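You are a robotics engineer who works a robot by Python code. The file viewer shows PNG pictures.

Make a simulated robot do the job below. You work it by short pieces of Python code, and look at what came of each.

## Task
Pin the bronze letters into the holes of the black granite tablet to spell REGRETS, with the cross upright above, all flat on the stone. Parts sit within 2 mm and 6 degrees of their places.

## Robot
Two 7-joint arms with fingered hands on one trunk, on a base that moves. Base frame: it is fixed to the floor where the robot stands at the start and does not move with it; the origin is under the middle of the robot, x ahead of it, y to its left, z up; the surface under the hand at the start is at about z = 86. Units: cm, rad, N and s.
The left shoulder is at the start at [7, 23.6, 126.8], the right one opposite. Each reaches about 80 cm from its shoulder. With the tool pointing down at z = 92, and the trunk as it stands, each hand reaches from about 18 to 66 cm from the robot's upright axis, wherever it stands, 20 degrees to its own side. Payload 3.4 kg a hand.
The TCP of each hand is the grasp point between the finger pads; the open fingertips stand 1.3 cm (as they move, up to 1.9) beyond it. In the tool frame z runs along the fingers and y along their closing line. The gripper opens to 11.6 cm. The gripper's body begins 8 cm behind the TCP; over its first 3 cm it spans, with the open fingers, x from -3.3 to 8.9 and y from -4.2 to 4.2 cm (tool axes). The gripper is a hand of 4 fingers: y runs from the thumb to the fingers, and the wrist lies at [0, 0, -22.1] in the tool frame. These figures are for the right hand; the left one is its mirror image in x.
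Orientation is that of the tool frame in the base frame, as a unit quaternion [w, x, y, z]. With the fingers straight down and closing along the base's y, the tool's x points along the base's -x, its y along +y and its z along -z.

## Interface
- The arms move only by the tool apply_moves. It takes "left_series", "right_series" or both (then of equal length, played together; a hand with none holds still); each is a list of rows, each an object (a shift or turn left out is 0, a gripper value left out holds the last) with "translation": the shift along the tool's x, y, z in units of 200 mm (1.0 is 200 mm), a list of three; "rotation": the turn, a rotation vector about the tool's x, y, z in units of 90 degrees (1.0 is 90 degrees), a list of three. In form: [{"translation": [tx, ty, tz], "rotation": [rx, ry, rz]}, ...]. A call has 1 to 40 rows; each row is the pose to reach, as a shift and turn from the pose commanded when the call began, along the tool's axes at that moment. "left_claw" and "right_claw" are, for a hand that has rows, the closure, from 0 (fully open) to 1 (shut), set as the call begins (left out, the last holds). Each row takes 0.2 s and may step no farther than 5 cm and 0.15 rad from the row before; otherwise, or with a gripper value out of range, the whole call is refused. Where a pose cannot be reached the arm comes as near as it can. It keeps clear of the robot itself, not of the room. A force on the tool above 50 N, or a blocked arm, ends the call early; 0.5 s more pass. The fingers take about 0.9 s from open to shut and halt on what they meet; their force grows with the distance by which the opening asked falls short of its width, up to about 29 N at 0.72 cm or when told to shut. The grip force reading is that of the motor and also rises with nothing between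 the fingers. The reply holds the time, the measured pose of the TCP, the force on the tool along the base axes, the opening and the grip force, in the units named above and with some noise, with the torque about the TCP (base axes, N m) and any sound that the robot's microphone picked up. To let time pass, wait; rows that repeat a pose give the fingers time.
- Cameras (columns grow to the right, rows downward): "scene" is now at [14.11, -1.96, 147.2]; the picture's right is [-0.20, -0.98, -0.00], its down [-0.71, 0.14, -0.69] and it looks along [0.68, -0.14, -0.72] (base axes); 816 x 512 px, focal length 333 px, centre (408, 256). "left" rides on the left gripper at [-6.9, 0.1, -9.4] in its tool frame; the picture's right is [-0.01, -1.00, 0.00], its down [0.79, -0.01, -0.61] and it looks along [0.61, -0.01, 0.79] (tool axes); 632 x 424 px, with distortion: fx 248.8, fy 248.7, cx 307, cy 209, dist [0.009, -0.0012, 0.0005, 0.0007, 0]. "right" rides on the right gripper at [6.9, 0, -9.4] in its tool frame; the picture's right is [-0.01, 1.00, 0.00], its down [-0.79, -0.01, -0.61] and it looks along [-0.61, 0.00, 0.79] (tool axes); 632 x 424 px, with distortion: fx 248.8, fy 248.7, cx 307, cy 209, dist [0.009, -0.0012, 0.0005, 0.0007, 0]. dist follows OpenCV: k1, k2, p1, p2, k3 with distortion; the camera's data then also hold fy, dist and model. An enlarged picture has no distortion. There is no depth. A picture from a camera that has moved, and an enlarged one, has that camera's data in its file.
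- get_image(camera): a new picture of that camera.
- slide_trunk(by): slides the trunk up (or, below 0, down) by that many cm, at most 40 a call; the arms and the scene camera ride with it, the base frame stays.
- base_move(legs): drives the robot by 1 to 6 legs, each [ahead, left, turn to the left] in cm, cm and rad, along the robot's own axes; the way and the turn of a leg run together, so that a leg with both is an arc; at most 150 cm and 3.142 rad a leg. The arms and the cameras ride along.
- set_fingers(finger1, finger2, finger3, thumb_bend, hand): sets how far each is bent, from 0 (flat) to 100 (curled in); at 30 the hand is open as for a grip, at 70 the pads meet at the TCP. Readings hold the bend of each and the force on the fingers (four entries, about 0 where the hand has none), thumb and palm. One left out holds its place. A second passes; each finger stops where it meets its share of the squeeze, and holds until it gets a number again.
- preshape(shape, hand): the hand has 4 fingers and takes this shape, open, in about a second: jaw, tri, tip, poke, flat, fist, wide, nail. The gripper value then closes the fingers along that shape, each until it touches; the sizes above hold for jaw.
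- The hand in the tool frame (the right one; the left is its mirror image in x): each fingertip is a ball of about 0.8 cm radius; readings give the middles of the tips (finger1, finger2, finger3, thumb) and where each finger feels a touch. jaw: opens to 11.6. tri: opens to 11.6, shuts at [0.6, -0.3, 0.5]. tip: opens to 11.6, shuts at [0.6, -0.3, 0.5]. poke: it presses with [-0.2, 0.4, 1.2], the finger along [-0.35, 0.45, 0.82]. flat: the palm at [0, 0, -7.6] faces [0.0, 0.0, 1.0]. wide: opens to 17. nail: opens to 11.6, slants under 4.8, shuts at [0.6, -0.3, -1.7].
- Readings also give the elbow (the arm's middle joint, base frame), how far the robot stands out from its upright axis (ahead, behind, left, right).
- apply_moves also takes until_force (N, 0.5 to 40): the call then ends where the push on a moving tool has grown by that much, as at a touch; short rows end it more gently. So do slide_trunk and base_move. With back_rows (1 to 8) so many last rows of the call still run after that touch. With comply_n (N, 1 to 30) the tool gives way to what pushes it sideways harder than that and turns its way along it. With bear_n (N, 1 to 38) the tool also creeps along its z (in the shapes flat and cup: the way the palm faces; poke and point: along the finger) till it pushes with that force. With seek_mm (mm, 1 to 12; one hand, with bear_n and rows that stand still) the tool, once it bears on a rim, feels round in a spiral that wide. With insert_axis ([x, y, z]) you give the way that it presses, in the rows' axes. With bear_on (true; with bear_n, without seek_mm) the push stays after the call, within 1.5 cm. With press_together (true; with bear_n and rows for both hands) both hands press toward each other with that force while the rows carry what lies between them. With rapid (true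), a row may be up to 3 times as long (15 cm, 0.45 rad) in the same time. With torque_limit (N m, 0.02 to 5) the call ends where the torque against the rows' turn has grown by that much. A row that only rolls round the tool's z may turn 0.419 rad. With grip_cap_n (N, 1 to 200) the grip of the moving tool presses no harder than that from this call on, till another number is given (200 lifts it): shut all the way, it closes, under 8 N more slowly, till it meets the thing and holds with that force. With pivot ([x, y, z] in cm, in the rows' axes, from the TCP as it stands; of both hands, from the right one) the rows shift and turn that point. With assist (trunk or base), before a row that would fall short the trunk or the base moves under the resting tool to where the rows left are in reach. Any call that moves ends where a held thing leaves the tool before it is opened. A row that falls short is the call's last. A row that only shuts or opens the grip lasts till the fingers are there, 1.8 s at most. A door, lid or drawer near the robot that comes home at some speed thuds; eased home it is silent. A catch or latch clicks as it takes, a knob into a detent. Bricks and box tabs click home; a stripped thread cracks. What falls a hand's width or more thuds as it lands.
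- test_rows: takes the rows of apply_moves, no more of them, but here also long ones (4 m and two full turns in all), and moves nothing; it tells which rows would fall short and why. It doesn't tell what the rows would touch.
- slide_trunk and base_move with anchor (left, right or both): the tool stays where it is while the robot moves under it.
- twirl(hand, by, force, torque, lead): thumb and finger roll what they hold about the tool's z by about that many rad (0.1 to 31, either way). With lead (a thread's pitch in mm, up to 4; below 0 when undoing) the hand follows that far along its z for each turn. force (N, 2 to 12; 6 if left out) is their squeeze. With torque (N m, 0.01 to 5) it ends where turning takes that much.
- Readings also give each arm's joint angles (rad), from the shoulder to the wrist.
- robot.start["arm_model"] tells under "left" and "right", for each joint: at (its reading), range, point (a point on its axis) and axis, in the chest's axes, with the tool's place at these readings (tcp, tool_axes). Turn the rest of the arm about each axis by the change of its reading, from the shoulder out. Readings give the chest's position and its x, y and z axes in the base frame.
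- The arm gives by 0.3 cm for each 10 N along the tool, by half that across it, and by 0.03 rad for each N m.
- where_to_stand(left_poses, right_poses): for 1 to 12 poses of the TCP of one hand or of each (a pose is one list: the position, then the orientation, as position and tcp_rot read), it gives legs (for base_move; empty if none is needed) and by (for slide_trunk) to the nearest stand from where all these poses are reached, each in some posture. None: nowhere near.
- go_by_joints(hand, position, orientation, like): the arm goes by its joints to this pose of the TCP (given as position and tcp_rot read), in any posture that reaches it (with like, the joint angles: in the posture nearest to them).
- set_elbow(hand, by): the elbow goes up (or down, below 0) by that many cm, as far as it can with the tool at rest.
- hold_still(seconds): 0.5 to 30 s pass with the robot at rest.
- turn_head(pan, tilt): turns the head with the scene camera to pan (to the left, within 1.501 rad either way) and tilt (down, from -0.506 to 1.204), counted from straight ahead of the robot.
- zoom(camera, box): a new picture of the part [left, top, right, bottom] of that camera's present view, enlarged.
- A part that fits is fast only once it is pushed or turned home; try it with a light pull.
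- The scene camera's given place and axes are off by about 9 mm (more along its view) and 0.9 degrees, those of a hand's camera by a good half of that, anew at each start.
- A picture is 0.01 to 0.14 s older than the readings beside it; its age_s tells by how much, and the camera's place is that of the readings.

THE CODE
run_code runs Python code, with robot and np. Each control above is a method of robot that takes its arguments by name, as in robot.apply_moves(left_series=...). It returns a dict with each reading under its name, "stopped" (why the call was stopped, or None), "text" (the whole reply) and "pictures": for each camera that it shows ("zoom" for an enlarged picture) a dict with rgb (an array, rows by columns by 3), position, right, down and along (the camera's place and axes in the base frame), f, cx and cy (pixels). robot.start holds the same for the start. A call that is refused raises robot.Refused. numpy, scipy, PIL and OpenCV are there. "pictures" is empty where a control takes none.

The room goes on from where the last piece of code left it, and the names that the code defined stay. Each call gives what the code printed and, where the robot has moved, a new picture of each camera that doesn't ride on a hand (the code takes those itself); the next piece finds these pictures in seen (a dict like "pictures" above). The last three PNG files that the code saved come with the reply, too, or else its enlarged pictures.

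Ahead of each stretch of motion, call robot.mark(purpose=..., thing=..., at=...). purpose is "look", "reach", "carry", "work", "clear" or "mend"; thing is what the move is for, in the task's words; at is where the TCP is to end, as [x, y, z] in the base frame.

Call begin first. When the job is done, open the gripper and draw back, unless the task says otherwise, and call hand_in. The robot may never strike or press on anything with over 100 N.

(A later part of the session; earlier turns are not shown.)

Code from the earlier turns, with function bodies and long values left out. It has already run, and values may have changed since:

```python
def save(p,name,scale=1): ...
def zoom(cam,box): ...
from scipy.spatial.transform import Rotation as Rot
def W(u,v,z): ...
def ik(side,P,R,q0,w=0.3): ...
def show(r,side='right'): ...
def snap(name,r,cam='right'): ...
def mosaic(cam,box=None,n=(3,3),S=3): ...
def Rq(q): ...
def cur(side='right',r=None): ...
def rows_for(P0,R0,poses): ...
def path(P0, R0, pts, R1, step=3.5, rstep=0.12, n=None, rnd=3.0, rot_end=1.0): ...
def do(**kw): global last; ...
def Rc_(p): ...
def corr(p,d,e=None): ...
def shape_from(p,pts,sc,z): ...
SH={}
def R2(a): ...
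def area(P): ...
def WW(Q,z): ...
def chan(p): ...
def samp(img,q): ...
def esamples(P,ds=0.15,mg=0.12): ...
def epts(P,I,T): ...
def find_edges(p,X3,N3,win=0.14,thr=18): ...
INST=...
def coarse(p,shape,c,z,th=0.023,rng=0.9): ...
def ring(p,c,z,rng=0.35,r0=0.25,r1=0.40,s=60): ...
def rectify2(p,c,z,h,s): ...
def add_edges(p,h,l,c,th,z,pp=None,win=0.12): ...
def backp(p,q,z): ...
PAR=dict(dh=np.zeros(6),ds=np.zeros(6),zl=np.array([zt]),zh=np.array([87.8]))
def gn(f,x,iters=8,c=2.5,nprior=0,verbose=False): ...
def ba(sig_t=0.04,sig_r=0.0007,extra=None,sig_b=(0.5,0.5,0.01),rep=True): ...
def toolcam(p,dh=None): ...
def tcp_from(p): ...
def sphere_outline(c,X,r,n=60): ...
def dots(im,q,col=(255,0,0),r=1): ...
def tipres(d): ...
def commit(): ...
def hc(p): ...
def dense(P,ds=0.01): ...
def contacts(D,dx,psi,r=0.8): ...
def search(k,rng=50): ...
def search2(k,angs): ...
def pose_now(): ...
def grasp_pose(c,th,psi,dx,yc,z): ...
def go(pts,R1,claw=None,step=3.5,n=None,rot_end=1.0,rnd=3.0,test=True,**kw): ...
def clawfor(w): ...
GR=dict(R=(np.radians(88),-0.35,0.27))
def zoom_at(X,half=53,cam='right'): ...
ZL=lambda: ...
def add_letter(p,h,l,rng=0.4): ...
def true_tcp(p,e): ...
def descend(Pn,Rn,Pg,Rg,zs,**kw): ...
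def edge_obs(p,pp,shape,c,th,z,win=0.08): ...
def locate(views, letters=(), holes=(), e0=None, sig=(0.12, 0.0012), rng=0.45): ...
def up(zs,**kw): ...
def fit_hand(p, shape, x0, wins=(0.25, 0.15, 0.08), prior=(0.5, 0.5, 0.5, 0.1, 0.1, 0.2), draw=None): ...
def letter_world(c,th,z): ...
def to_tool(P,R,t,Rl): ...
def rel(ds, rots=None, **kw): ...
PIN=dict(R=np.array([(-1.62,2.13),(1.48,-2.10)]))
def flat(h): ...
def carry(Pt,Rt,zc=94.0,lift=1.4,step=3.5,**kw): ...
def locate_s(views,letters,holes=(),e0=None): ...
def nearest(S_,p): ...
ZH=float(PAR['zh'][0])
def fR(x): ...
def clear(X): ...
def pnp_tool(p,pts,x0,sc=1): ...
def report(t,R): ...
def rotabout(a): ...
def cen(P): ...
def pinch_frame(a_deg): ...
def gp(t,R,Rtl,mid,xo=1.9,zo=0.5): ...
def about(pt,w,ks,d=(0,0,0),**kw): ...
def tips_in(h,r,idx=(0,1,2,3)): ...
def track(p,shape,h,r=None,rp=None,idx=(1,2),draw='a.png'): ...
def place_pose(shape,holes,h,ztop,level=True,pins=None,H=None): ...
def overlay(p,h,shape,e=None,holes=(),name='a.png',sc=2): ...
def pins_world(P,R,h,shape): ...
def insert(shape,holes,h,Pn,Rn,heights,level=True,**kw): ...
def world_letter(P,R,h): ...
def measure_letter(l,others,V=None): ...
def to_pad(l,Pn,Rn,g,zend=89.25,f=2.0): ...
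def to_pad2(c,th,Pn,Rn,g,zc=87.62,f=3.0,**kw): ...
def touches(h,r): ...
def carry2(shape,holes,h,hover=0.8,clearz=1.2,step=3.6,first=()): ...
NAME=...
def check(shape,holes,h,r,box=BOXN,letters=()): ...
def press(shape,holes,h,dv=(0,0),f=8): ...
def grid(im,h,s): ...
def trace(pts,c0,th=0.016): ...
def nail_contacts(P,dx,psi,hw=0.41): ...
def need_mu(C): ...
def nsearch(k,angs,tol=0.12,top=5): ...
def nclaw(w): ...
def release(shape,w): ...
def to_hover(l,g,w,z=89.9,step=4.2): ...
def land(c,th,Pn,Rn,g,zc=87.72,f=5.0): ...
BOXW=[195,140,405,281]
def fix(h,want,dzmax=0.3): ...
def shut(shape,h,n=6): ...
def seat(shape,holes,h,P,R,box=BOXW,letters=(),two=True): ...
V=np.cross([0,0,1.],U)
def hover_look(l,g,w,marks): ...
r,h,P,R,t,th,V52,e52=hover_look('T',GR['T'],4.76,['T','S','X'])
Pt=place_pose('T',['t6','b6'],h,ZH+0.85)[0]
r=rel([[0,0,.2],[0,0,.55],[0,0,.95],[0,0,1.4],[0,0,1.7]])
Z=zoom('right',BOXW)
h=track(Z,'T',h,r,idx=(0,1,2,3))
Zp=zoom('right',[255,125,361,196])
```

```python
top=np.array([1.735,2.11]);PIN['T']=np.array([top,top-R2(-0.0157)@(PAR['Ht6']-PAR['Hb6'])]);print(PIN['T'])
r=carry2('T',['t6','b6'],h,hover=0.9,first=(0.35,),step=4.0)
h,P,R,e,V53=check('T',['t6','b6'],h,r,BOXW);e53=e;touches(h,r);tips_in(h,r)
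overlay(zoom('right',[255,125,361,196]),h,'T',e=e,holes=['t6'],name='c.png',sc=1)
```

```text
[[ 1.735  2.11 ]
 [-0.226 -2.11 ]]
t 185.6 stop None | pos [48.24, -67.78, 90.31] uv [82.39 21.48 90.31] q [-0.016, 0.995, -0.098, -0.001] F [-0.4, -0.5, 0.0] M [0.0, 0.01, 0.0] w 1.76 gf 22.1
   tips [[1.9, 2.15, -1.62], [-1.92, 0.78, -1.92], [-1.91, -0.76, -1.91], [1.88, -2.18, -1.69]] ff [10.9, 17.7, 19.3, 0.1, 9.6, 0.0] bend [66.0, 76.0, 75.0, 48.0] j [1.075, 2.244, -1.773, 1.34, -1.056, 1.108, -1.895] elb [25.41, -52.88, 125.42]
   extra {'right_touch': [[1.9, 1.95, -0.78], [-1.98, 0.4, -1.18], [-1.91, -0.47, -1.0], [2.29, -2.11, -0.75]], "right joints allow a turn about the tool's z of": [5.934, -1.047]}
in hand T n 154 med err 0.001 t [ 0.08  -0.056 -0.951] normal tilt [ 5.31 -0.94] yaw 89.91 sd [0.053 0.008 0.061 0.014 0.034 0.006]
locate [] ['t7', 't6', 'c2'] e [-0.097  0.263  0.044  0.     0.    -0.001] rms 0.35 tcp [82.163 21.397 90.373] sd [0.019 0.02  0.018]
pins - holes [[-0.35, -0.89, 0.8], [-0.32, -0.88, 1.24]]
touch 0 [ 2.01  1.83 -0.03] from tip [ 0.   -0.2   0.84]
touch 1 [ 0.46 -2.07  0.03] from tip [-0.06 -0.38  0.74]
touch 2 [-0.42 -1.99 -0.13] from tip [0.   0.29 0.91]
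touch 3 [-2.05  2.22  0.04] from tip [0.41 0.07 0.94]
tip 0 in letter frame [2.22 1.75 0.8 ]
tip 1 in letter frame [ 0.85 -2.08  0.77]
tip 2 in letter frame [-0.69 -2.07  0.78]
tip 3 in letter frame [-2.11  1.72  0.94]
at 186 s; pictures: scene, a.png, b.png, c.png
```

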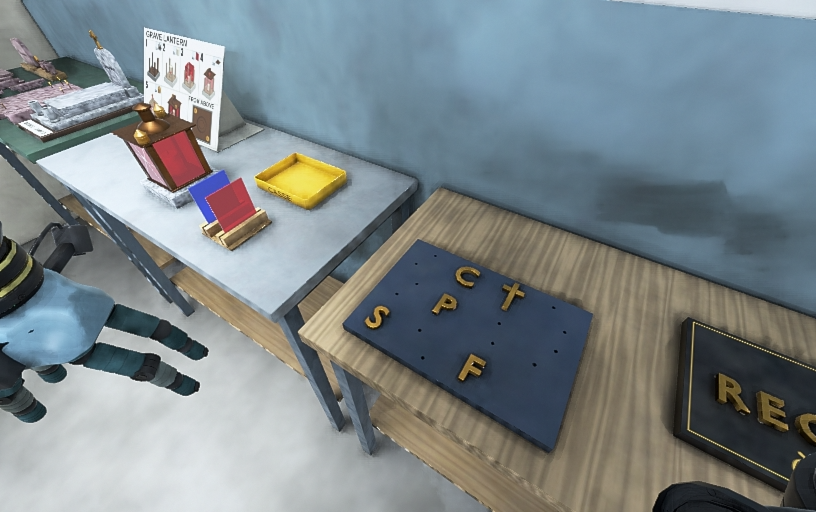

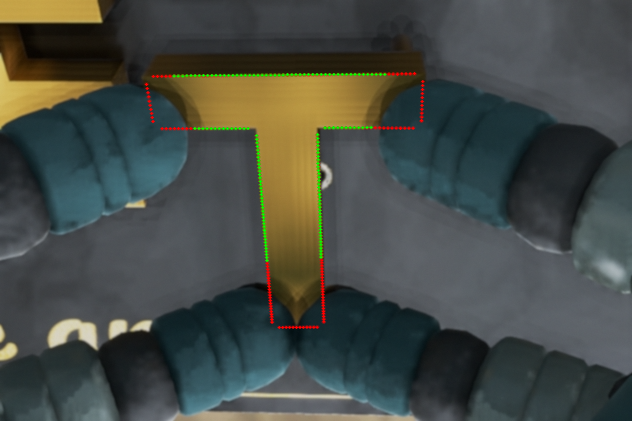

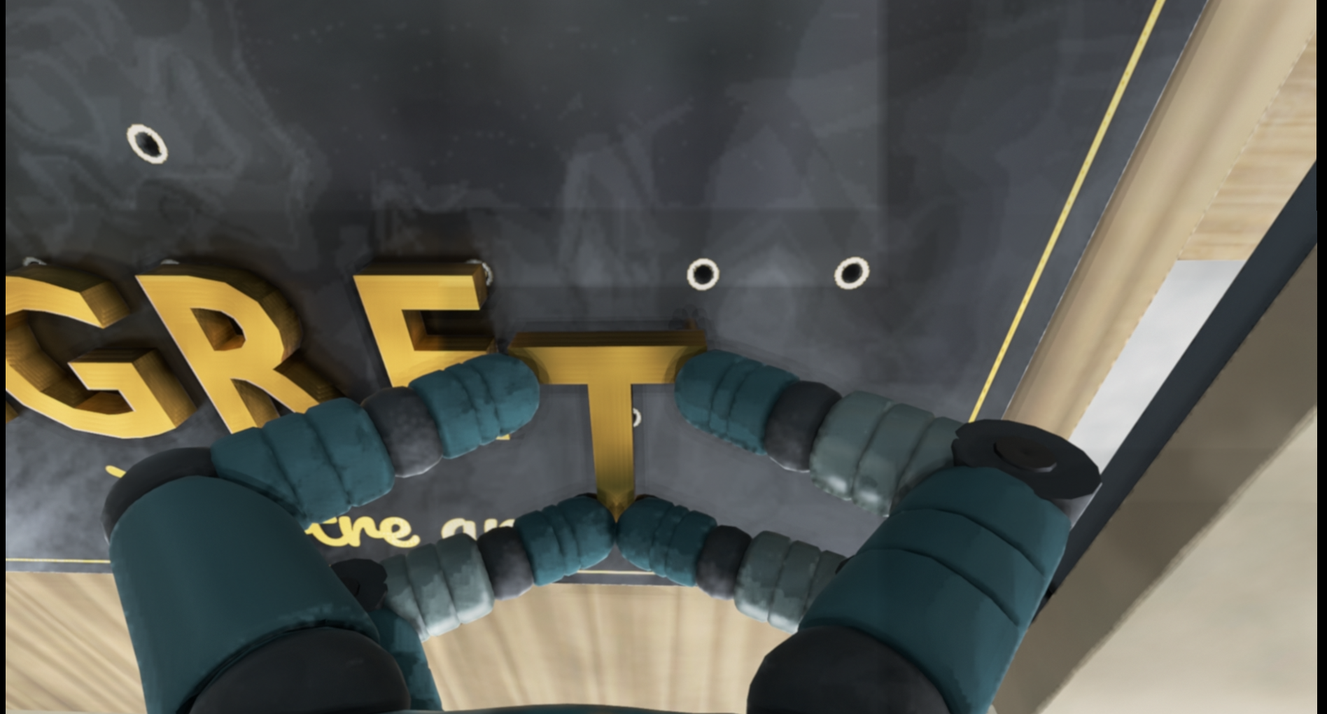

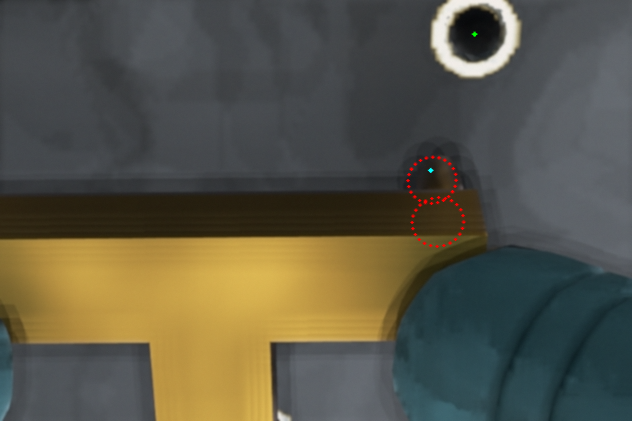

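```python
r=insert('T',['t6','b6'],h,P,R,[0.7,0.42,0.27,0.25],until_force=6)
h,P,R,e,V54=check('T',['t6','b6'],h,r,BOXW);touches(h,r);tips_in(h,r)
overlay(zoom('right',[255,125,361,196]),h,'T',e=e,holes=['t6'],name='c.png',sc=1)
```

```text
t 186.8 stop None | pos [48.89, -68.46, 89.46] uv [82.91 22.26 89.46] q [-0.003, 0.993, -0.104, 0.05] F [0.6, 0.1, -0.2] M [0.05, -0.02, 0.01] w 1.76 gf 21.7
   tips [[1.9, 2.15, -1.62], [-1.92, 0.78, -1.92], [-1.91, -0.76, -1.91], [1.88, -2.18, -1.69]] ff [11.1, 17.0, 18.6, 0.0, 9.5, 0.1] bend [66.0, 76.0, 75.0, 48.0] j [1.114, 2.286, -1.812, 1.391, -1.07, 0.984, -1.894] elb [24.1, -53.12, 125.13]
   extra {'right_touch': [[1.87, 1.92, -0.8], [-2.04, 0.4, -1.11], [-1.95, -0.47, -1.1], [2.3, -2.06, -0.83]], "right joints allow a turn about the tool's z of": [5.934, -1.047]}
in hand T n 156 med err 0.001 t [ 0.09  -0.052 -0.976] normal tilt [ 5.59 -0.97] yaw 89.88 sd [0.052 0.008 0.06  0.014 0.034 0.007]
locate [] ['t7', 'c2'] e [-0.165  0.237  0.103  0.     0.    -0.   ] rms 0.11 tcp [82.629 22.112 89.701] sd [0.02  0.022 0.019]
pins - holes [[0.16, -0.07, 0.38], [0.14, -0.06, 0.39]]
touch 0 [ 1.97  1.79 -0.03] from tip [-0.03 -0.23  0.82]
touch 1 [ 0.45 -2.13 -0.08] from tip [-0.12 -0.38  0.81]
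touch 2 [-0.42 -2.04 -0.07] from tip [-0.04  0.29  0.81]
touch 3 [-2.01  2.21  0.1 ] from tip [0.42 0.12 0.86]
tip 0 in letter frame [2.22 1.74 0.78]
tip 1 in letter frame [ 0.84 -2.09  0.73]
tip 2 in letter frame [-0.7  -2.08  0.75]
tip 3 in letter frame [-2.11  1.71  0.92]
at 187 s; pictures: scene, a.png, b.png, c.png
```

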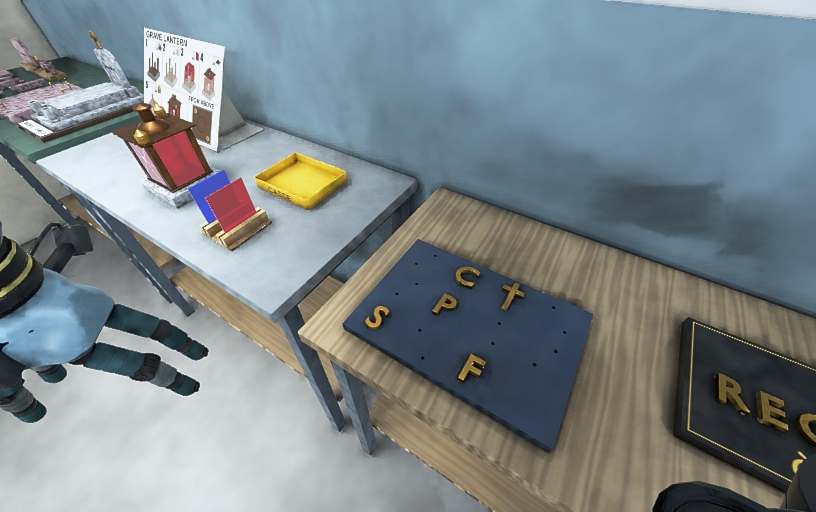

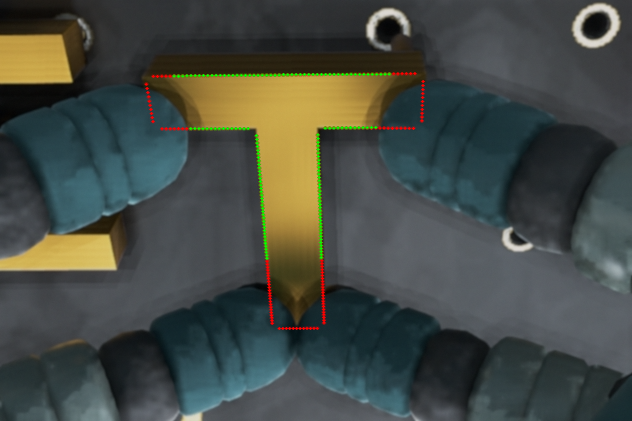

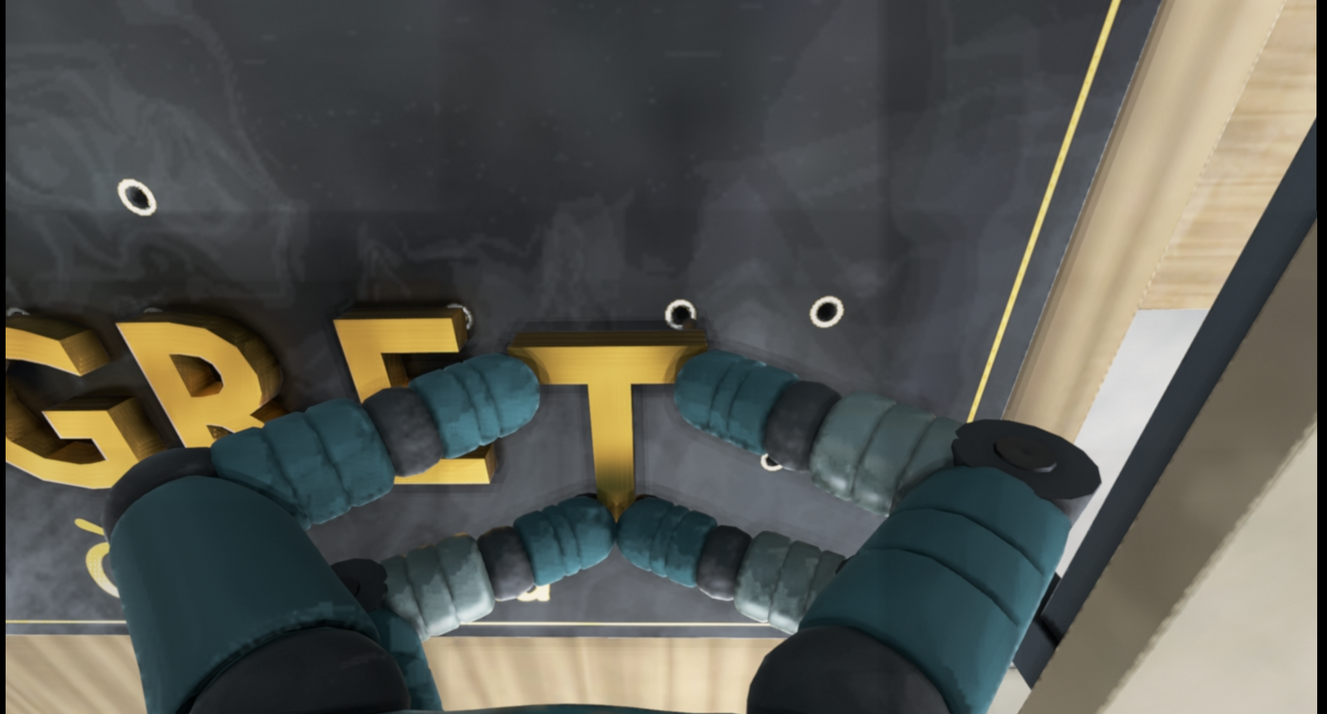

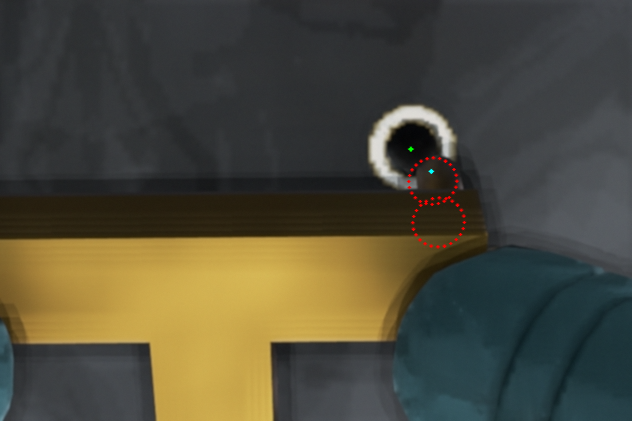

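```python
def press(shape,holes,h,P,R,hs=(0.25,0.12,-0.02,-0.17,-0.35,-0.55,-0.78,-1.0),box=BOXW):
    robot.mark(purpose='work',thing=NAME[shape],at=[float(x) for x in place_pose(shape,holes,h,ZH+0.85)[0]])
    r=insert(shape,holes,h,P,R,list(hs)+[-1.15,-1.28,-1.4,-1.52,-1.64,-1.76],until_force=8)
    h,P,R,e,Vw=check(shape,holes,h,r,box);t,th=world_letter(P,R,h)
    return r,h,P,R,t
r,h,P,R,t=press('T',['t6','b6'],h,P,R)
```

```text
t 189.1 stop stopped in row 9 (right hand): the force on the tool changed by as much as was asked; the commanded pose now lies on the row's line, as far along as the tool got | pos [49.11, -68.36, 88.91] uv [82.77 22.46 88.91] q [-0.003, 0.994, -0.099, 0.047] F [0.2, 0.0, -0.5] M [0.01, -0.01, 0.0] w 1.8 gf 22.4
   tips [[1.9, 2.0, -1.67], [-1.85, 0.75, -1.94], [-1.91, -0.76, -1.91], [1.88, -2.18, -1.69]] ff [12.8, 16.1, 18.7, 0.0, 10.1, 0.0] bend [66.0, 76.0, 75.0, 48.0] j [1.121, 2.271, -1.831, 1.381, -1.066, 0.972, -1.904] elb [24.7, -53.01, 124.81]
   extra {'right_touch': [[1.9, 2.02, -0.74], [-2.03, 0.4, -1.18], [-1.89, -0.53, -1.06], [2.29, -1.97, -0.8]], "right joints allow a turn about the tool's z of": [5.934, -1.047], 'stopped in row 9 (right hand)': "the force on the tool changed by as much as was asked; the commanded pose now lies on the row's line, as far along as the tool got"}
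in hand T n 164 med err 0.001 t [ 0.103 -0.045 -1.021] normal tilt [ 6.16 -0.97] yaw 89.80 sd [0.051 0.008 0.058 0.014 0.034 0.007]
locate [] ['t7', 'b7', 'c2'] e [-0.12   0.415  0.131  0.001  0.    -0.001] rms 0.33 tcp [82.565 22.248 88.962] sd [0.019 0.02  0.015]
pins - holes [[0.08, 0.07, -0.33], [0.11, 0.06, -0.28]]
letter at [82.536 22.253 89.989] yaw 1.30 tilt [-0.1   0.75]
at 189 s; pictures: scene, a.png, b.png
```

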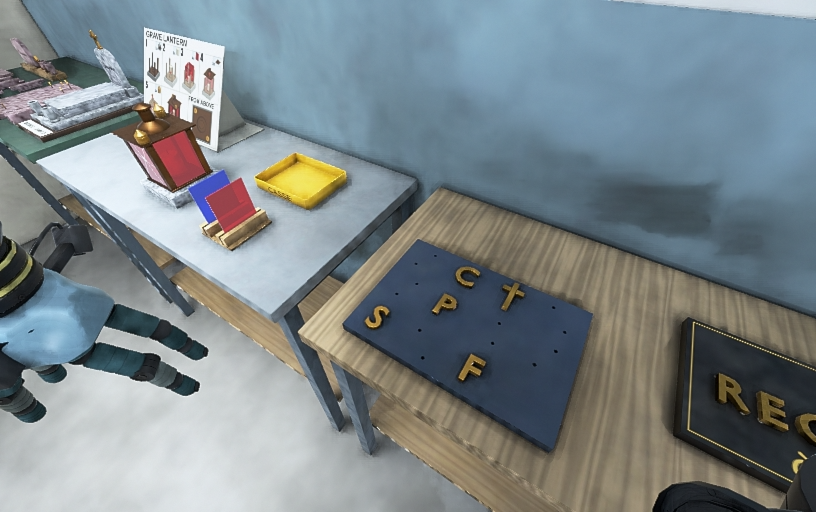

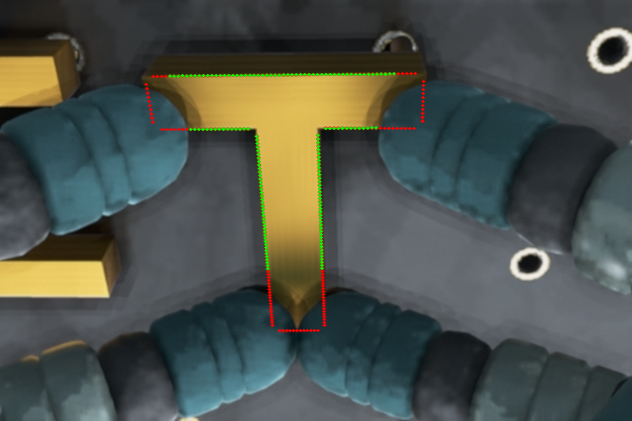

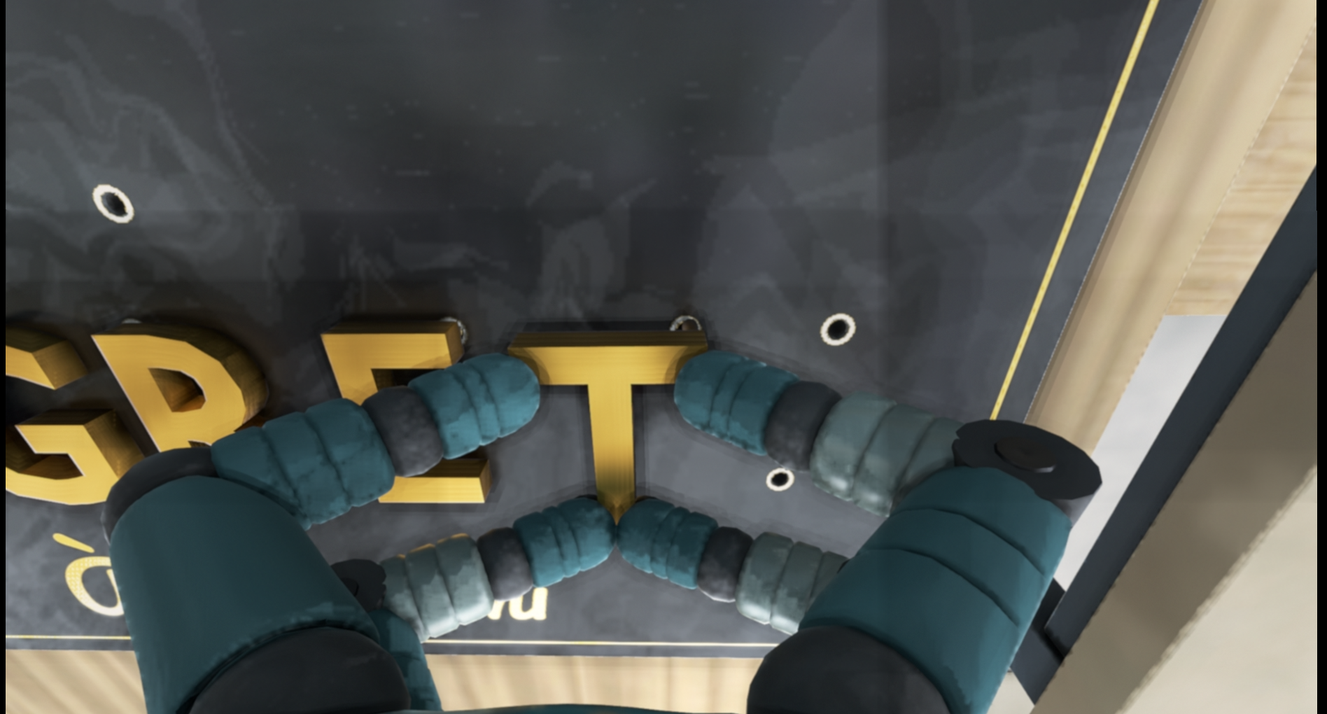

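```python
r,h,P,R,t=press('T',['t6','b6'],h,P,R,hs=(-0.25,-0.27,-0.35,-0.47,-0.62,-0.8,-1.0))
```

```text
t 192.4 stop stopped in row 13 (right hand): the force on the tool changed by as much as was asked; the commanded pose now lies on the row's line, as far along as the tool got | pos [49.01, -68.16, 87.82] uv [82.59 22.32 87.82] q [-0.005, 0.993, -0.104, 0.056] F [-1.5, 0.8, 1.9] M [0.02, 0.07, 0.02] w 1.79 gf 22.3
   tips [[1.9, 2.0, -1.67], [-1.85, 0.75, -1.94], [-1.91, -0.76, -1.91], [1.88, -2.18, -1.69]] ff [12.3, 16.6, 18.8, 0.0, 10.0, 0.0] bend [66.0, 76.0, 75.0, 48.0] j [1.14, 2.265, -1.869, 1.384, -1.059, 0.932, -1.901] elb [24.22, -52.96, 124.42]
   extra {'right_touch': [[1.79, 1.87, -0.85], [-2.01, 0.35, -1.22], [-1.91, -0.43, -1.06], [2.27, -2.1, -0.75]], "right joints allow a turn about the tool's z of": [5.934, -1.047], 'stopped in row 13 (right hand)': "the force on the tool changed by as much as was asked; the commanded pose now lies on the row's line, as far along as the tool got"}
in hand T n 168 med err 0.001 t [ 0.134 -0.05  -1.067] normal tilt [ 5.76 -1.03] yaw 89.84 sd [0.051 0.008 0.057 0.014 0.034 0.006]
locate [] ['t7', 'b7', 'c2'] e [-0.114  0.267  0.143  0.     0.    -0.   ] rms 0.24 tcp [82.439 22.096 87.897] sd [0.018 0.019 0.014]
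pins - holes [[-0.03, -0.04, -1.31], [-0.05, -0.03, -1.34]]
letter at [82.411 22.112 88.973] yaw 0.61 tilt [ 0.15 -0.5 ]
at 192 s; pictures: scene, a.png, b.png
```

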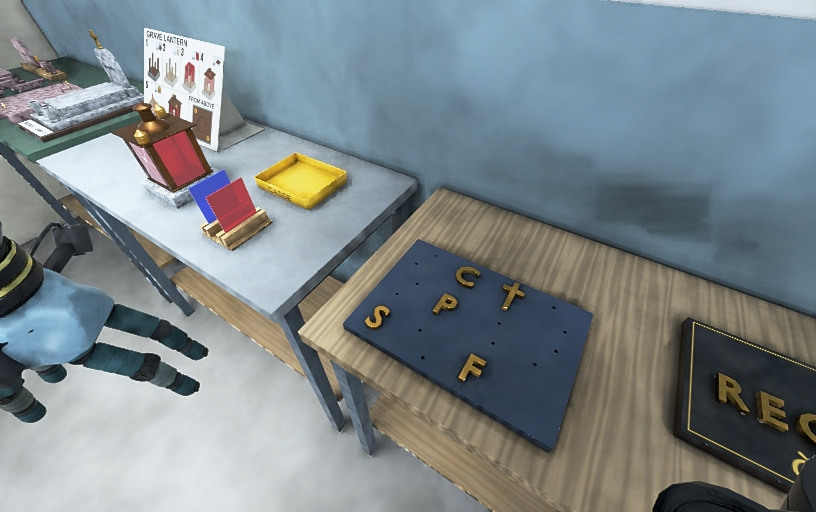

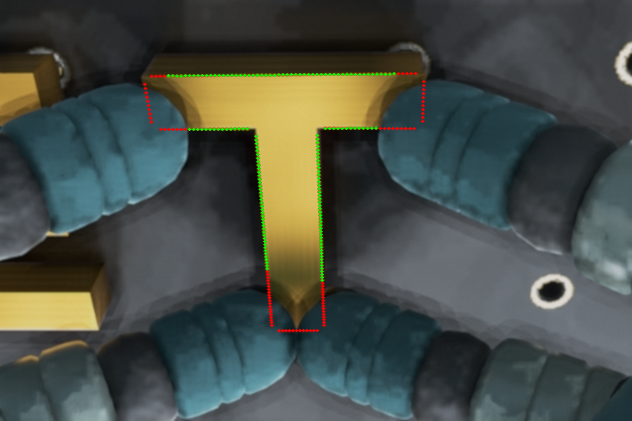

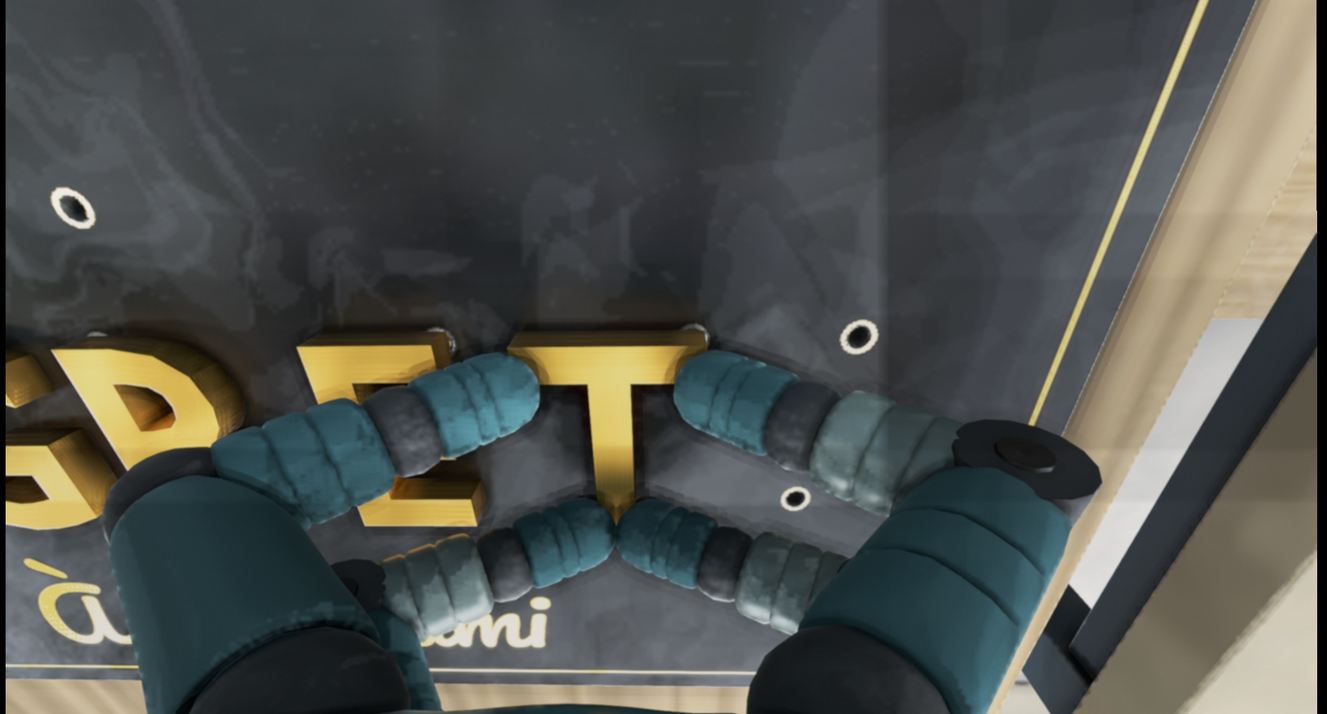

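```python
PIN['S']=np.array([[0.5,2.15],[-0.3,-2.15]]);GR['S']=(np.pi/2,0.03,0.0)
r=release('T',3.9)
r,h,P,R,t,th,V55,e55=hover_look('S',GR['S'],3.9,['S','F','X'])
```

```text
t 194.4 stop None | pos [48.82, -68.2, 90.06] uv [82.67 22.14 90.06] q [-0.004, 0.993, -0.104, 0.057] F [0.9, -0.1, 0.5] M [0.01, -0.01, 0.0] w 3.85 gf 0.0
   tips [[1.9, 2.69, -1.57], [-1.81, 2.5, -1.54], [-1.94, -2.6, -1.57], [1.91, -2.63, -1.51]] ff [0.0, 0.1, 0.0, 0.1, 0.0, 0.0] bend [60.0, 61.0, 60.0, 48.0] j [1.103, 2.306, -1.801, 1.41, -1.056, 0.974, -1.897] elb [23.53, -52.66, 125.54]
   extra {"right joints allow a turn about the tool's z of": [5.934, -1.222]}
Traceback (most recent call last):
  File "code107", line 3, in <module>
    r,h,P,R,t,th,V55,e55=hover_look('S',GR['S'],3.9,['S','F','X'])
                         ~~~~~~~~~~^^^^^^^^^^^^^^^^^^^^^^^^^^^^^^^
  File "code93", line 2, in hover_look
    r=to_hover(l,g,w)
  File "code71", line 10, in to_hover
    return go([np.r_[P0[:2],91.3]+2.5*d,np.r_[Pg[:2],91.3]-2.5*d,Pg],Rg,claw=nclaw(w),step=step)
  File "code21", line 10, in go
    if not t.startswith('every row is in reach'): raise RuntimeError(t)
                                                  ^^^^^^^^^^^^^^^^^^^^^
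RuntimeError: right hand would fall short: row 13, 14, 15 (row 13: joint 4 at its end (1 is at the shoulder); short by 3.1 cm and 0.0 rad; another posture of the arm reaches the last pose; with assist the robot looks for a place from which the rows are in reach)
right fingertips at the last pose, as now bent (base frame): [[48.7, 10.2, 91.3], [44.9, 11.0, 91.3], [46.0, 16.0, 91.3], [49.7, 15.3, 91.3]]
at 194 s; pictures: scene
```

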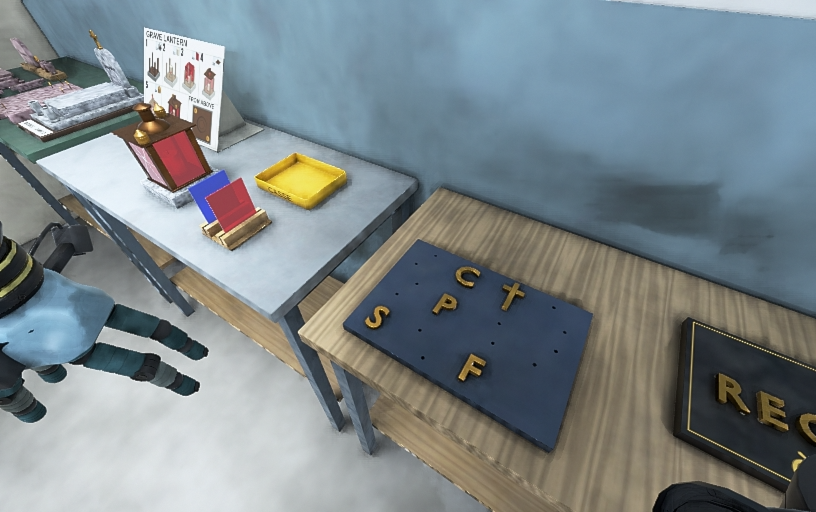

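```python
def to_hover(l,g,w,z=89.9,step=4.2,via=()):
    Pg,Rg=grasp_pose(PAR['I'+l][:2],PAR['I'+l][2],*g,z)
    robot.mark(purpose='reach',thing=NAME[INST[l][0]],at=[float(x) for x in np.r_[Pg[:2],87.6]])
    P0,R0=pose_now();vs=[W(a,b,91.3) for a,b in via]
    def un(d): d=np.r_[d[:2],0];return d/np.linalg.norm(d)
    d0=un((vs[0] if vs else Pg)-P0);d1=un(Pg-(vs[-1] if vs else P0))
    return go([np.r_[P0[:2],91.3]+2.5*d0]+vs+[np.r_[Pg[:2],91.3]-2.5*d1,Pg],Rg,claw=nclaw(w),step=step)
def hover_look(l,g,w,marks,via=()):
    r=to_hover(l,g,w,via=via)
    Vw=mosaic('right',[0,0,632,340],(3,3),3)
    e,P,R,_=locate([Vw],marks);sh=INST[l][0]
    h=track(zoom('right',[205,110,395,237]),sh,to_tool(P,R,*letter_world(PAR['I'+l][:2],PAR['I'+l][2],ZL())))
    t,th=world_letter(P,R,h);save(Vw,'b.png',0.7)
    return r,h,P,R,t,th,Vw,e
VIA=[(52,18),(38,15),(24,10.5)]
r,h,P,R,t,th,V55,e55=hover_look('S',GR['S'],3.9,['S','F','X'],via=VIA)
```

```text
t 200.8 stop None | pos [47.44, 12.98, 89.74] uv [ 3.69  3.31 89.74] q [0.002, 0.995, -0.102, -0.001] F [0.1, 0.0, -0.8] M [-0.01, -0.01, -0.02] w 3.83 gf 0.1
   tips [[1.9, 2.69, -1.57], [-1.81, 2.5, -1.54], [-1.94, -2.6, -1.57], [1.91, -2.63, -1.51]] ff [0.0, 0.1, 0.1, 0.0, 0.0, 0.0] bend [60.0, 61.0, 60.0, 48.0] j [1.117, 0.276, -1.229, 1.539, -2.019, 1.749, 0.328] elb [48.28, -17.36, 107.71]
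   extra {"right joints allow a turn about the tool's z of": [2.793, -3.316]}
   cam-tcp uv [ 3.879  3.293 89.718] err [-0.011  0.144 -0.182] rot err [-0.13  0.1  -0.07]
locate [('S', 135), ('F', 32)] [] e [-0.066 -0.118  0.091 -0.001  0.001 -0.002] rms 0.32 tcp [ 4.008  3.249 89.813] sd [0.018 0.018 0.021]
in hand S n 219 med err 0.009 t [-0.07  -0.114  0.645] normal tilt [-1.06 -0.5 ] yaw 89.81 sd [0.015 0.003 0.022 0.005 0.004 0.002]
letter at [ 3.897  3.176 89.168] yaw 0.96 tilt [-0.7  -0.97]
at 201 s; pictures: scene, a.png, b.png
```

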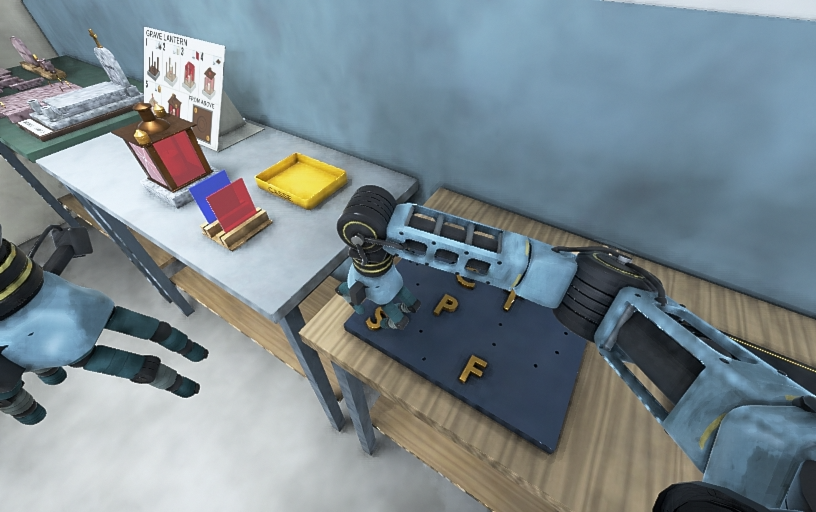

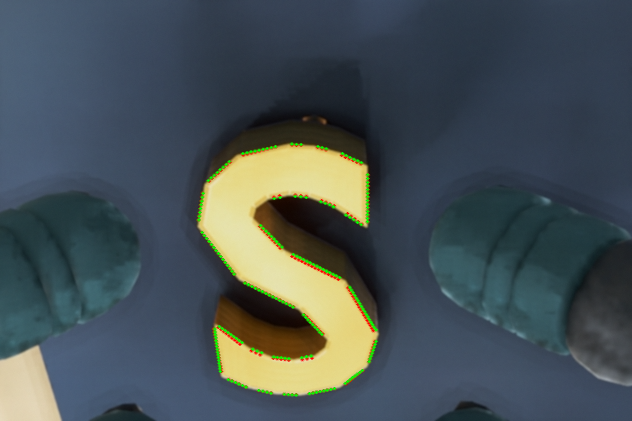

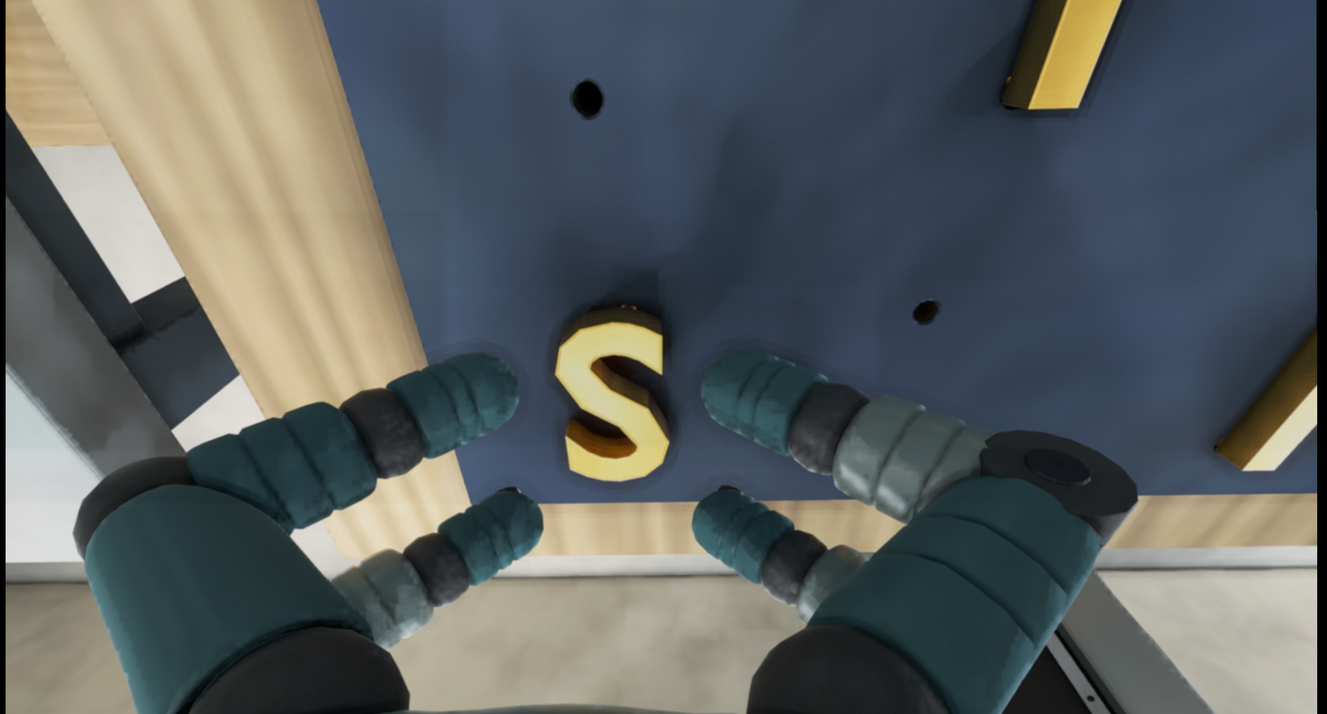

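```python
Z55=zoom('right',[240,130,366,240]);h55=h
r,Pg,Rg=land(np.array([3.895,3.13])+0.55*np.array([0,0.144])+np.array([0,-0.14]),0.016,P,R,GR['S'],zc=87.68)
Z=zoom('right',BOXW);h=track(Z,'S',(np.array([0.0,0.0,-1.38]),h[1]),r,idx=(0,1,2,3))
```

```text
t 202.8 stop None | pos [47.11, 13.12, 87.47] uv [ 3.63  2.96 87.47] q [-0.001, 0.995, -0.098, 0.001] F [0.6, 0.5, 0.3] M [0.01, -0.02, -0.02] w 3.83 gf 0.1
   tips [[1.9, 2.69, -1.57], [-1.81, 2.5, -1.54], [-1.94, -2.6, -1.57], [1.91, -2.63, -1.51]] ff [0.1, 0.1, 0.1, 0.0, 0.0, 0.0] bend [60.0, 61.0, 60.0, 48.0] j [1.089, 0.272, -1.257, 1.52, -2.049, 1.7, 0.316] elb [48.26, -17.44, 107.2]
   extra {"right joints allow a turn about the tool's z of": [2.967, -3.316]}
in hand S n 219 med err 0.009 t [ 0.164  0.048 -1.493] normal tilt [-0.72 -0.68] yaw 90.14 sd [0.014 0.003 0.018 0.004 0.003 0.002]
tip 0 in letter frame [2.64 1.74 0.02]
tip 1 in letter frame [ 2.46 -1.97  0.04]
tip 2 in letter frame [-2.64 -2.11  0.14]
tip 3 in letter frame [-2.68  1.74  0.03]
at 203 s; pictures: scene, a.png
```

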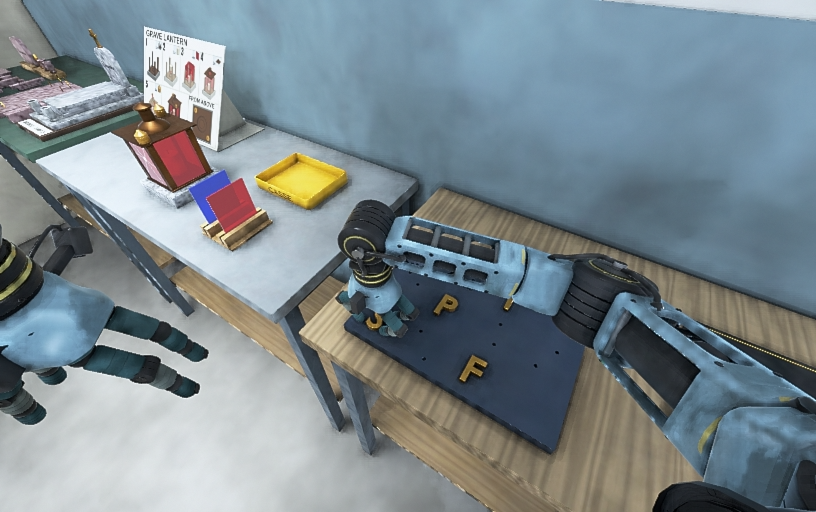

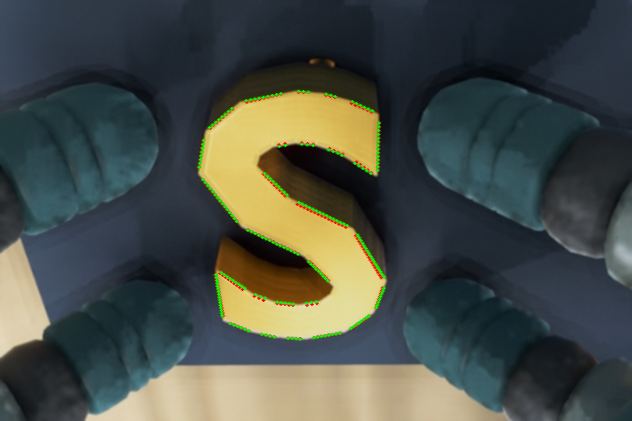

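```python
SH_old_S=SH['S'].copy()
Zs=zoom('right',[238,152,364,262]) 
Zs=zoom('right',[220,150,390,264])
Pn,Rn=pose_now()
t0=np.array([h[0][0]-0.07,h[0][1],-1.41])
yaw_h=np.arctan2(h[1][1,0],h[1][0,0])
Rflat=flat(h)[1];print(Rflat.round(3))
Rh=Rot.from_rotvec([np.radians(0.2),0,0]).as_matrix()@Rflat
c=toolcam(Zs);chan(Zs);c['_g']=Zs['_g']
Pp=SH['S'].copy()
for win in(0.14,0.08,0.06):
    I,T=esamples(Pp,ds=0.04);X,N=epts(Pp,I,T)
    X3=np.c_[X,np.zeros(len(X))]@Rh.T+t0;N3=np.c_[N,np.zeros(len(N))]@Rh.T
    q,ok=find_edges(c,X3,N3,win)
    d=c['along']+np.outer((q[ok,0]-c['cx'])/c['f'],c['right'])+np.outer((q[ok,1]-c['cy'])/c['f'],c['down'])
    o=Rh.T@(c['position']-t0);dd=d@Rh;Y=(o+dd*(-o[2]/dd[:,2])[:,None])[:,:2]
    def f(x):
        Xn,Nn=epts(Pp+x.reshape(-1,2),I[ok],T[ok]);return np.r_[np.einsum('ij,ij->i',Y-Xn,Nn)/0.02,x/0.08]
    x,sd=gn(f,np.zeros(Pp.size),nprior=Pp.size);Pp=Pp+x.reshape(-1,2)
    print(ok.sum(),np.abs(x).max().round(3),np.median(np.abs(f(x)[:-Pp.size]))*0.02)
print(Pp.round(2).tolist())
SH['S']=Pp
h=fit_hand(Z,'S',(t0,Rh),wins=(0.12,0.08),draw='a.png');tips_in(h,r)
hh=fit_hand(Z55,'S',h55,wins=(0.12,0.08));print(h55[0])
nsearch('S',[80,85,90,95,100])
```

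```text
[[-0.002  1.     0.   ]
 [ 1.     0.002  0.   ]
 [ 0.     0.    -1.   ]]
324 0.05 0.017502621951088426
322 0.016 0.0006210387696473733
322 0.015 0.0006154751803818378
[[1.23, 1.0], [1.23, 2.06], [0.78, 2.3], [0.39, 2.41], [0.06, 2.43], [-0.67, 2.27], [-1.19, 1.82], [-1.39, 1.1], [-0.85, 0.1], [0.09, -0.51], [0.53, -1.14], [0.54, -1.37], [0.38, -1.49], [-0.06, -1.57], [-0.46, -1.5], [-0.81, -1.29], [-1.35, -0.75], [-1.35, -1.93], [-0.85, -2.24], [-0.4, -2.37], [0.05, -2.41], [0.73, -2.25], [1.23, -1.77], [1.41, -1.06], [0.87, 0.04], [-0.07, 0.64], [-0.48, 1.18], [-0.47, 1.37], [-0.28, 1.54], [0.05, 1.6], [0.43, 1.55], [0.76, 1.36]]
in hand S n 217 med err 0.001 t [ 0.103  0.049 -1.424] normal tilt [-0.1   0.15] yaw 90.15 sd [0.013 0.003 0.017 0.004 0.003 0.002]
tip 0 in letter frame [2.64 1.8  0.15]
tip 1 in letter frame [ 2.46 -1.91  0.13]
tip 2 in letter frame [-2.64 -2.05  0.14]
tip 3 in letter frame [-2.68  1.8   0.08]
in hand S n 217 med err 0.001 t [-0.144 -0.118  0.752] normal tilt [-0.16  0.49] yaw 89.76 sd [0.014 0.003 0.021 0.005 0.004 0.002]
[-0.07  -0.114  0.645]
S psi 80 dx -0.06 (-0.12..0.36) need 15 deg y [ 1.1  -1.5   1.5  -0.99] ang [-10. -36.   5.  10.]
S psi 85 dx 0.00 (0.00..0.06) need 3 deg y [ 1.23 -1.4   1.39 -1.1 ] ang [ -5. -10.  10.   5.]
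S psi 90 dx 0.00 (-0.12..0.18) need 19 deg y [ 1.35 -1.3   1.28 -1.23] ang [  0. -15.  15.   0.]
S psi 95 dx 0.00 (-0.18..0.30) need 17 deg y [ 1.52 -1.2   1.19 -1.4 ] ang [  0. -20.  20.   0.]
S psi 100 dx 0.00 (-0.06..0.18) need 15 deg y [ 1.67 -1.12  1.1  -1.57] ang [  0. -25.  25.   0.]
at 203 s; pictures: a.png
```

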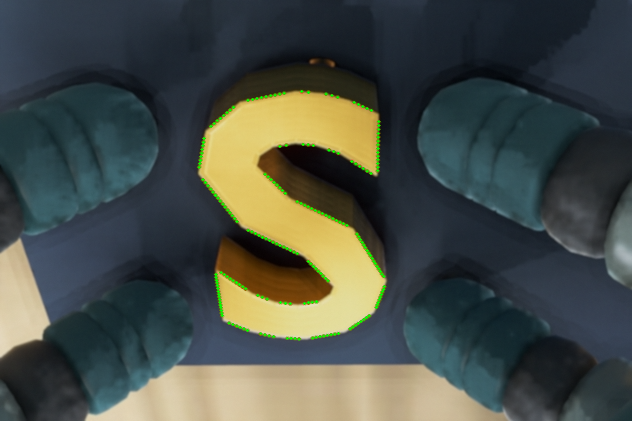

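```python
d=0.09*V;w_=np.array([0,0,np.radians(-4.8)])
r=rel([d*0.6,d],[w_*0.6,w_],until_force=6)
Z=zoom('right',BOXW);h=track(Z,'S',(np.array([0.02,0.05,-1.42]),Rot.from_rotvec([0,0,np.radians(-4.8)]).as_matrix()@h[1]),r,idx=(0,1,2,3))
if abs(h[0][0])<0.14 and abs(h[0][1])<0.25:
    r,h=shut('S',h,n=8)
```

```text
t 203.6 stop None | pos [47.26, 13.13, 87.5] uv [ 3.59  3.1  87.5 ] q [0.0, 0.99, -0.139, -0.001] F [-0.3, -0.5, -0.4] M [-0.01, 0.02, 0.04] w 3.83 gf 0.1
   tips [[1.9, 2.69, -1.57], [-1.81, 2.5, -1.54], [-1.94, -2.6, -1.57], [1.91, -2.63, -1.51]] ff [0.0, 0.1, 0.1, 0.0, 0.0, 0.0] bend [60.0, 61.0, 60.0, 48.0] j [1.084, 0.272, -1.25, 1.517, -2.054, 1.705, 0.389] elb [47.9, -17.3, 107.02]
   extra {"right joints allow a turn about the tool's z of": [2.793, -3.491]}
in hand S n 217 med err 0.001 t [-0.1    0.007 -1.458] normal tilt [-0.08  0.29] yaw 85.52 sd [0.017 0.004 0.021 0.004 0.003 0.002]
tip 0 in letter frame [2.83 1.78 0.12]
tip 1 in letter frame [ 2.35 -1.9   0.1 ]
tip 2 in letter frame [-2.74 -1.63  0.1 ]
tip 3 in letter frame [-2.47  2.21  0.04]
t 206.4 stop None | pos [47.41, 13.17, 87.67] uv [ 3.51  3.24 87.67] q [0.0, 0.99, -0.139, -0.001] F [0.7, 0.1, 5.1] M [-0.04, 0.09, 0.0] w 1.72 gf 17.6
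   tips [[1.88, 1.34, -1.89], [-1.87, 1.68, -1.8], [-1.93, -1.57, -1.9], [1.9, -1.63, -1.79]] ff [10.8, 13.7, 11.0, 0.0, 13.3, 0.0] bend [72.0, 70.0, 71.0, 48.0] j [1.086, 0.272, -1.246, 1.517, -2.053, 1.709, 0.387] elb [47.9, -17.3, 107.02]
   extra {'left_mean force': [-0.05, 0.12, 0.05], 'right_mean force': [0.39, -0.03, 3.03], 'right_touch': [[1.5, 1.09, -1.1], [-1.53, 1.42, -1.05], [-1.6, -1.37, -1.15], [1.46, -1.3, -0.99]], "right joints allow a turn about the tool's z of": [2.793, -3.491]}
in hand S n 134 med err 0.002 t [-0.127  0.016 -1.23 ] normal tilt [0.02 0.4 ] yaw 86.15 sd [0.042 0.009 0.054 0.007 0.007 0.007]
tip 0 in letter frame [1.45 1.91 0.67]
tip 1 in letter frame [ 1.54 -1.85  0.58]
tip 2 in letter frame [-1.71 -1.69  0.66]
tip 3 in letter frame [-1.51  2.13  0.55]
touch 0 [ 1.18  1.55 -0.12] from tip [-0.38 -0.25  0.79]
touch 1 [ 1.31 -1.49 -0.17] from tip [ 0.34 -0.26  0.75]
touch 2 [-1.48 -1.38 -0.09] from tip [0.33 0.2  0.75]
touch 3 [-1.2   1.67 -0.25] from tip [-0.44  0.33  0.8 ]
at 206 s; pictures: scene, a.png
```

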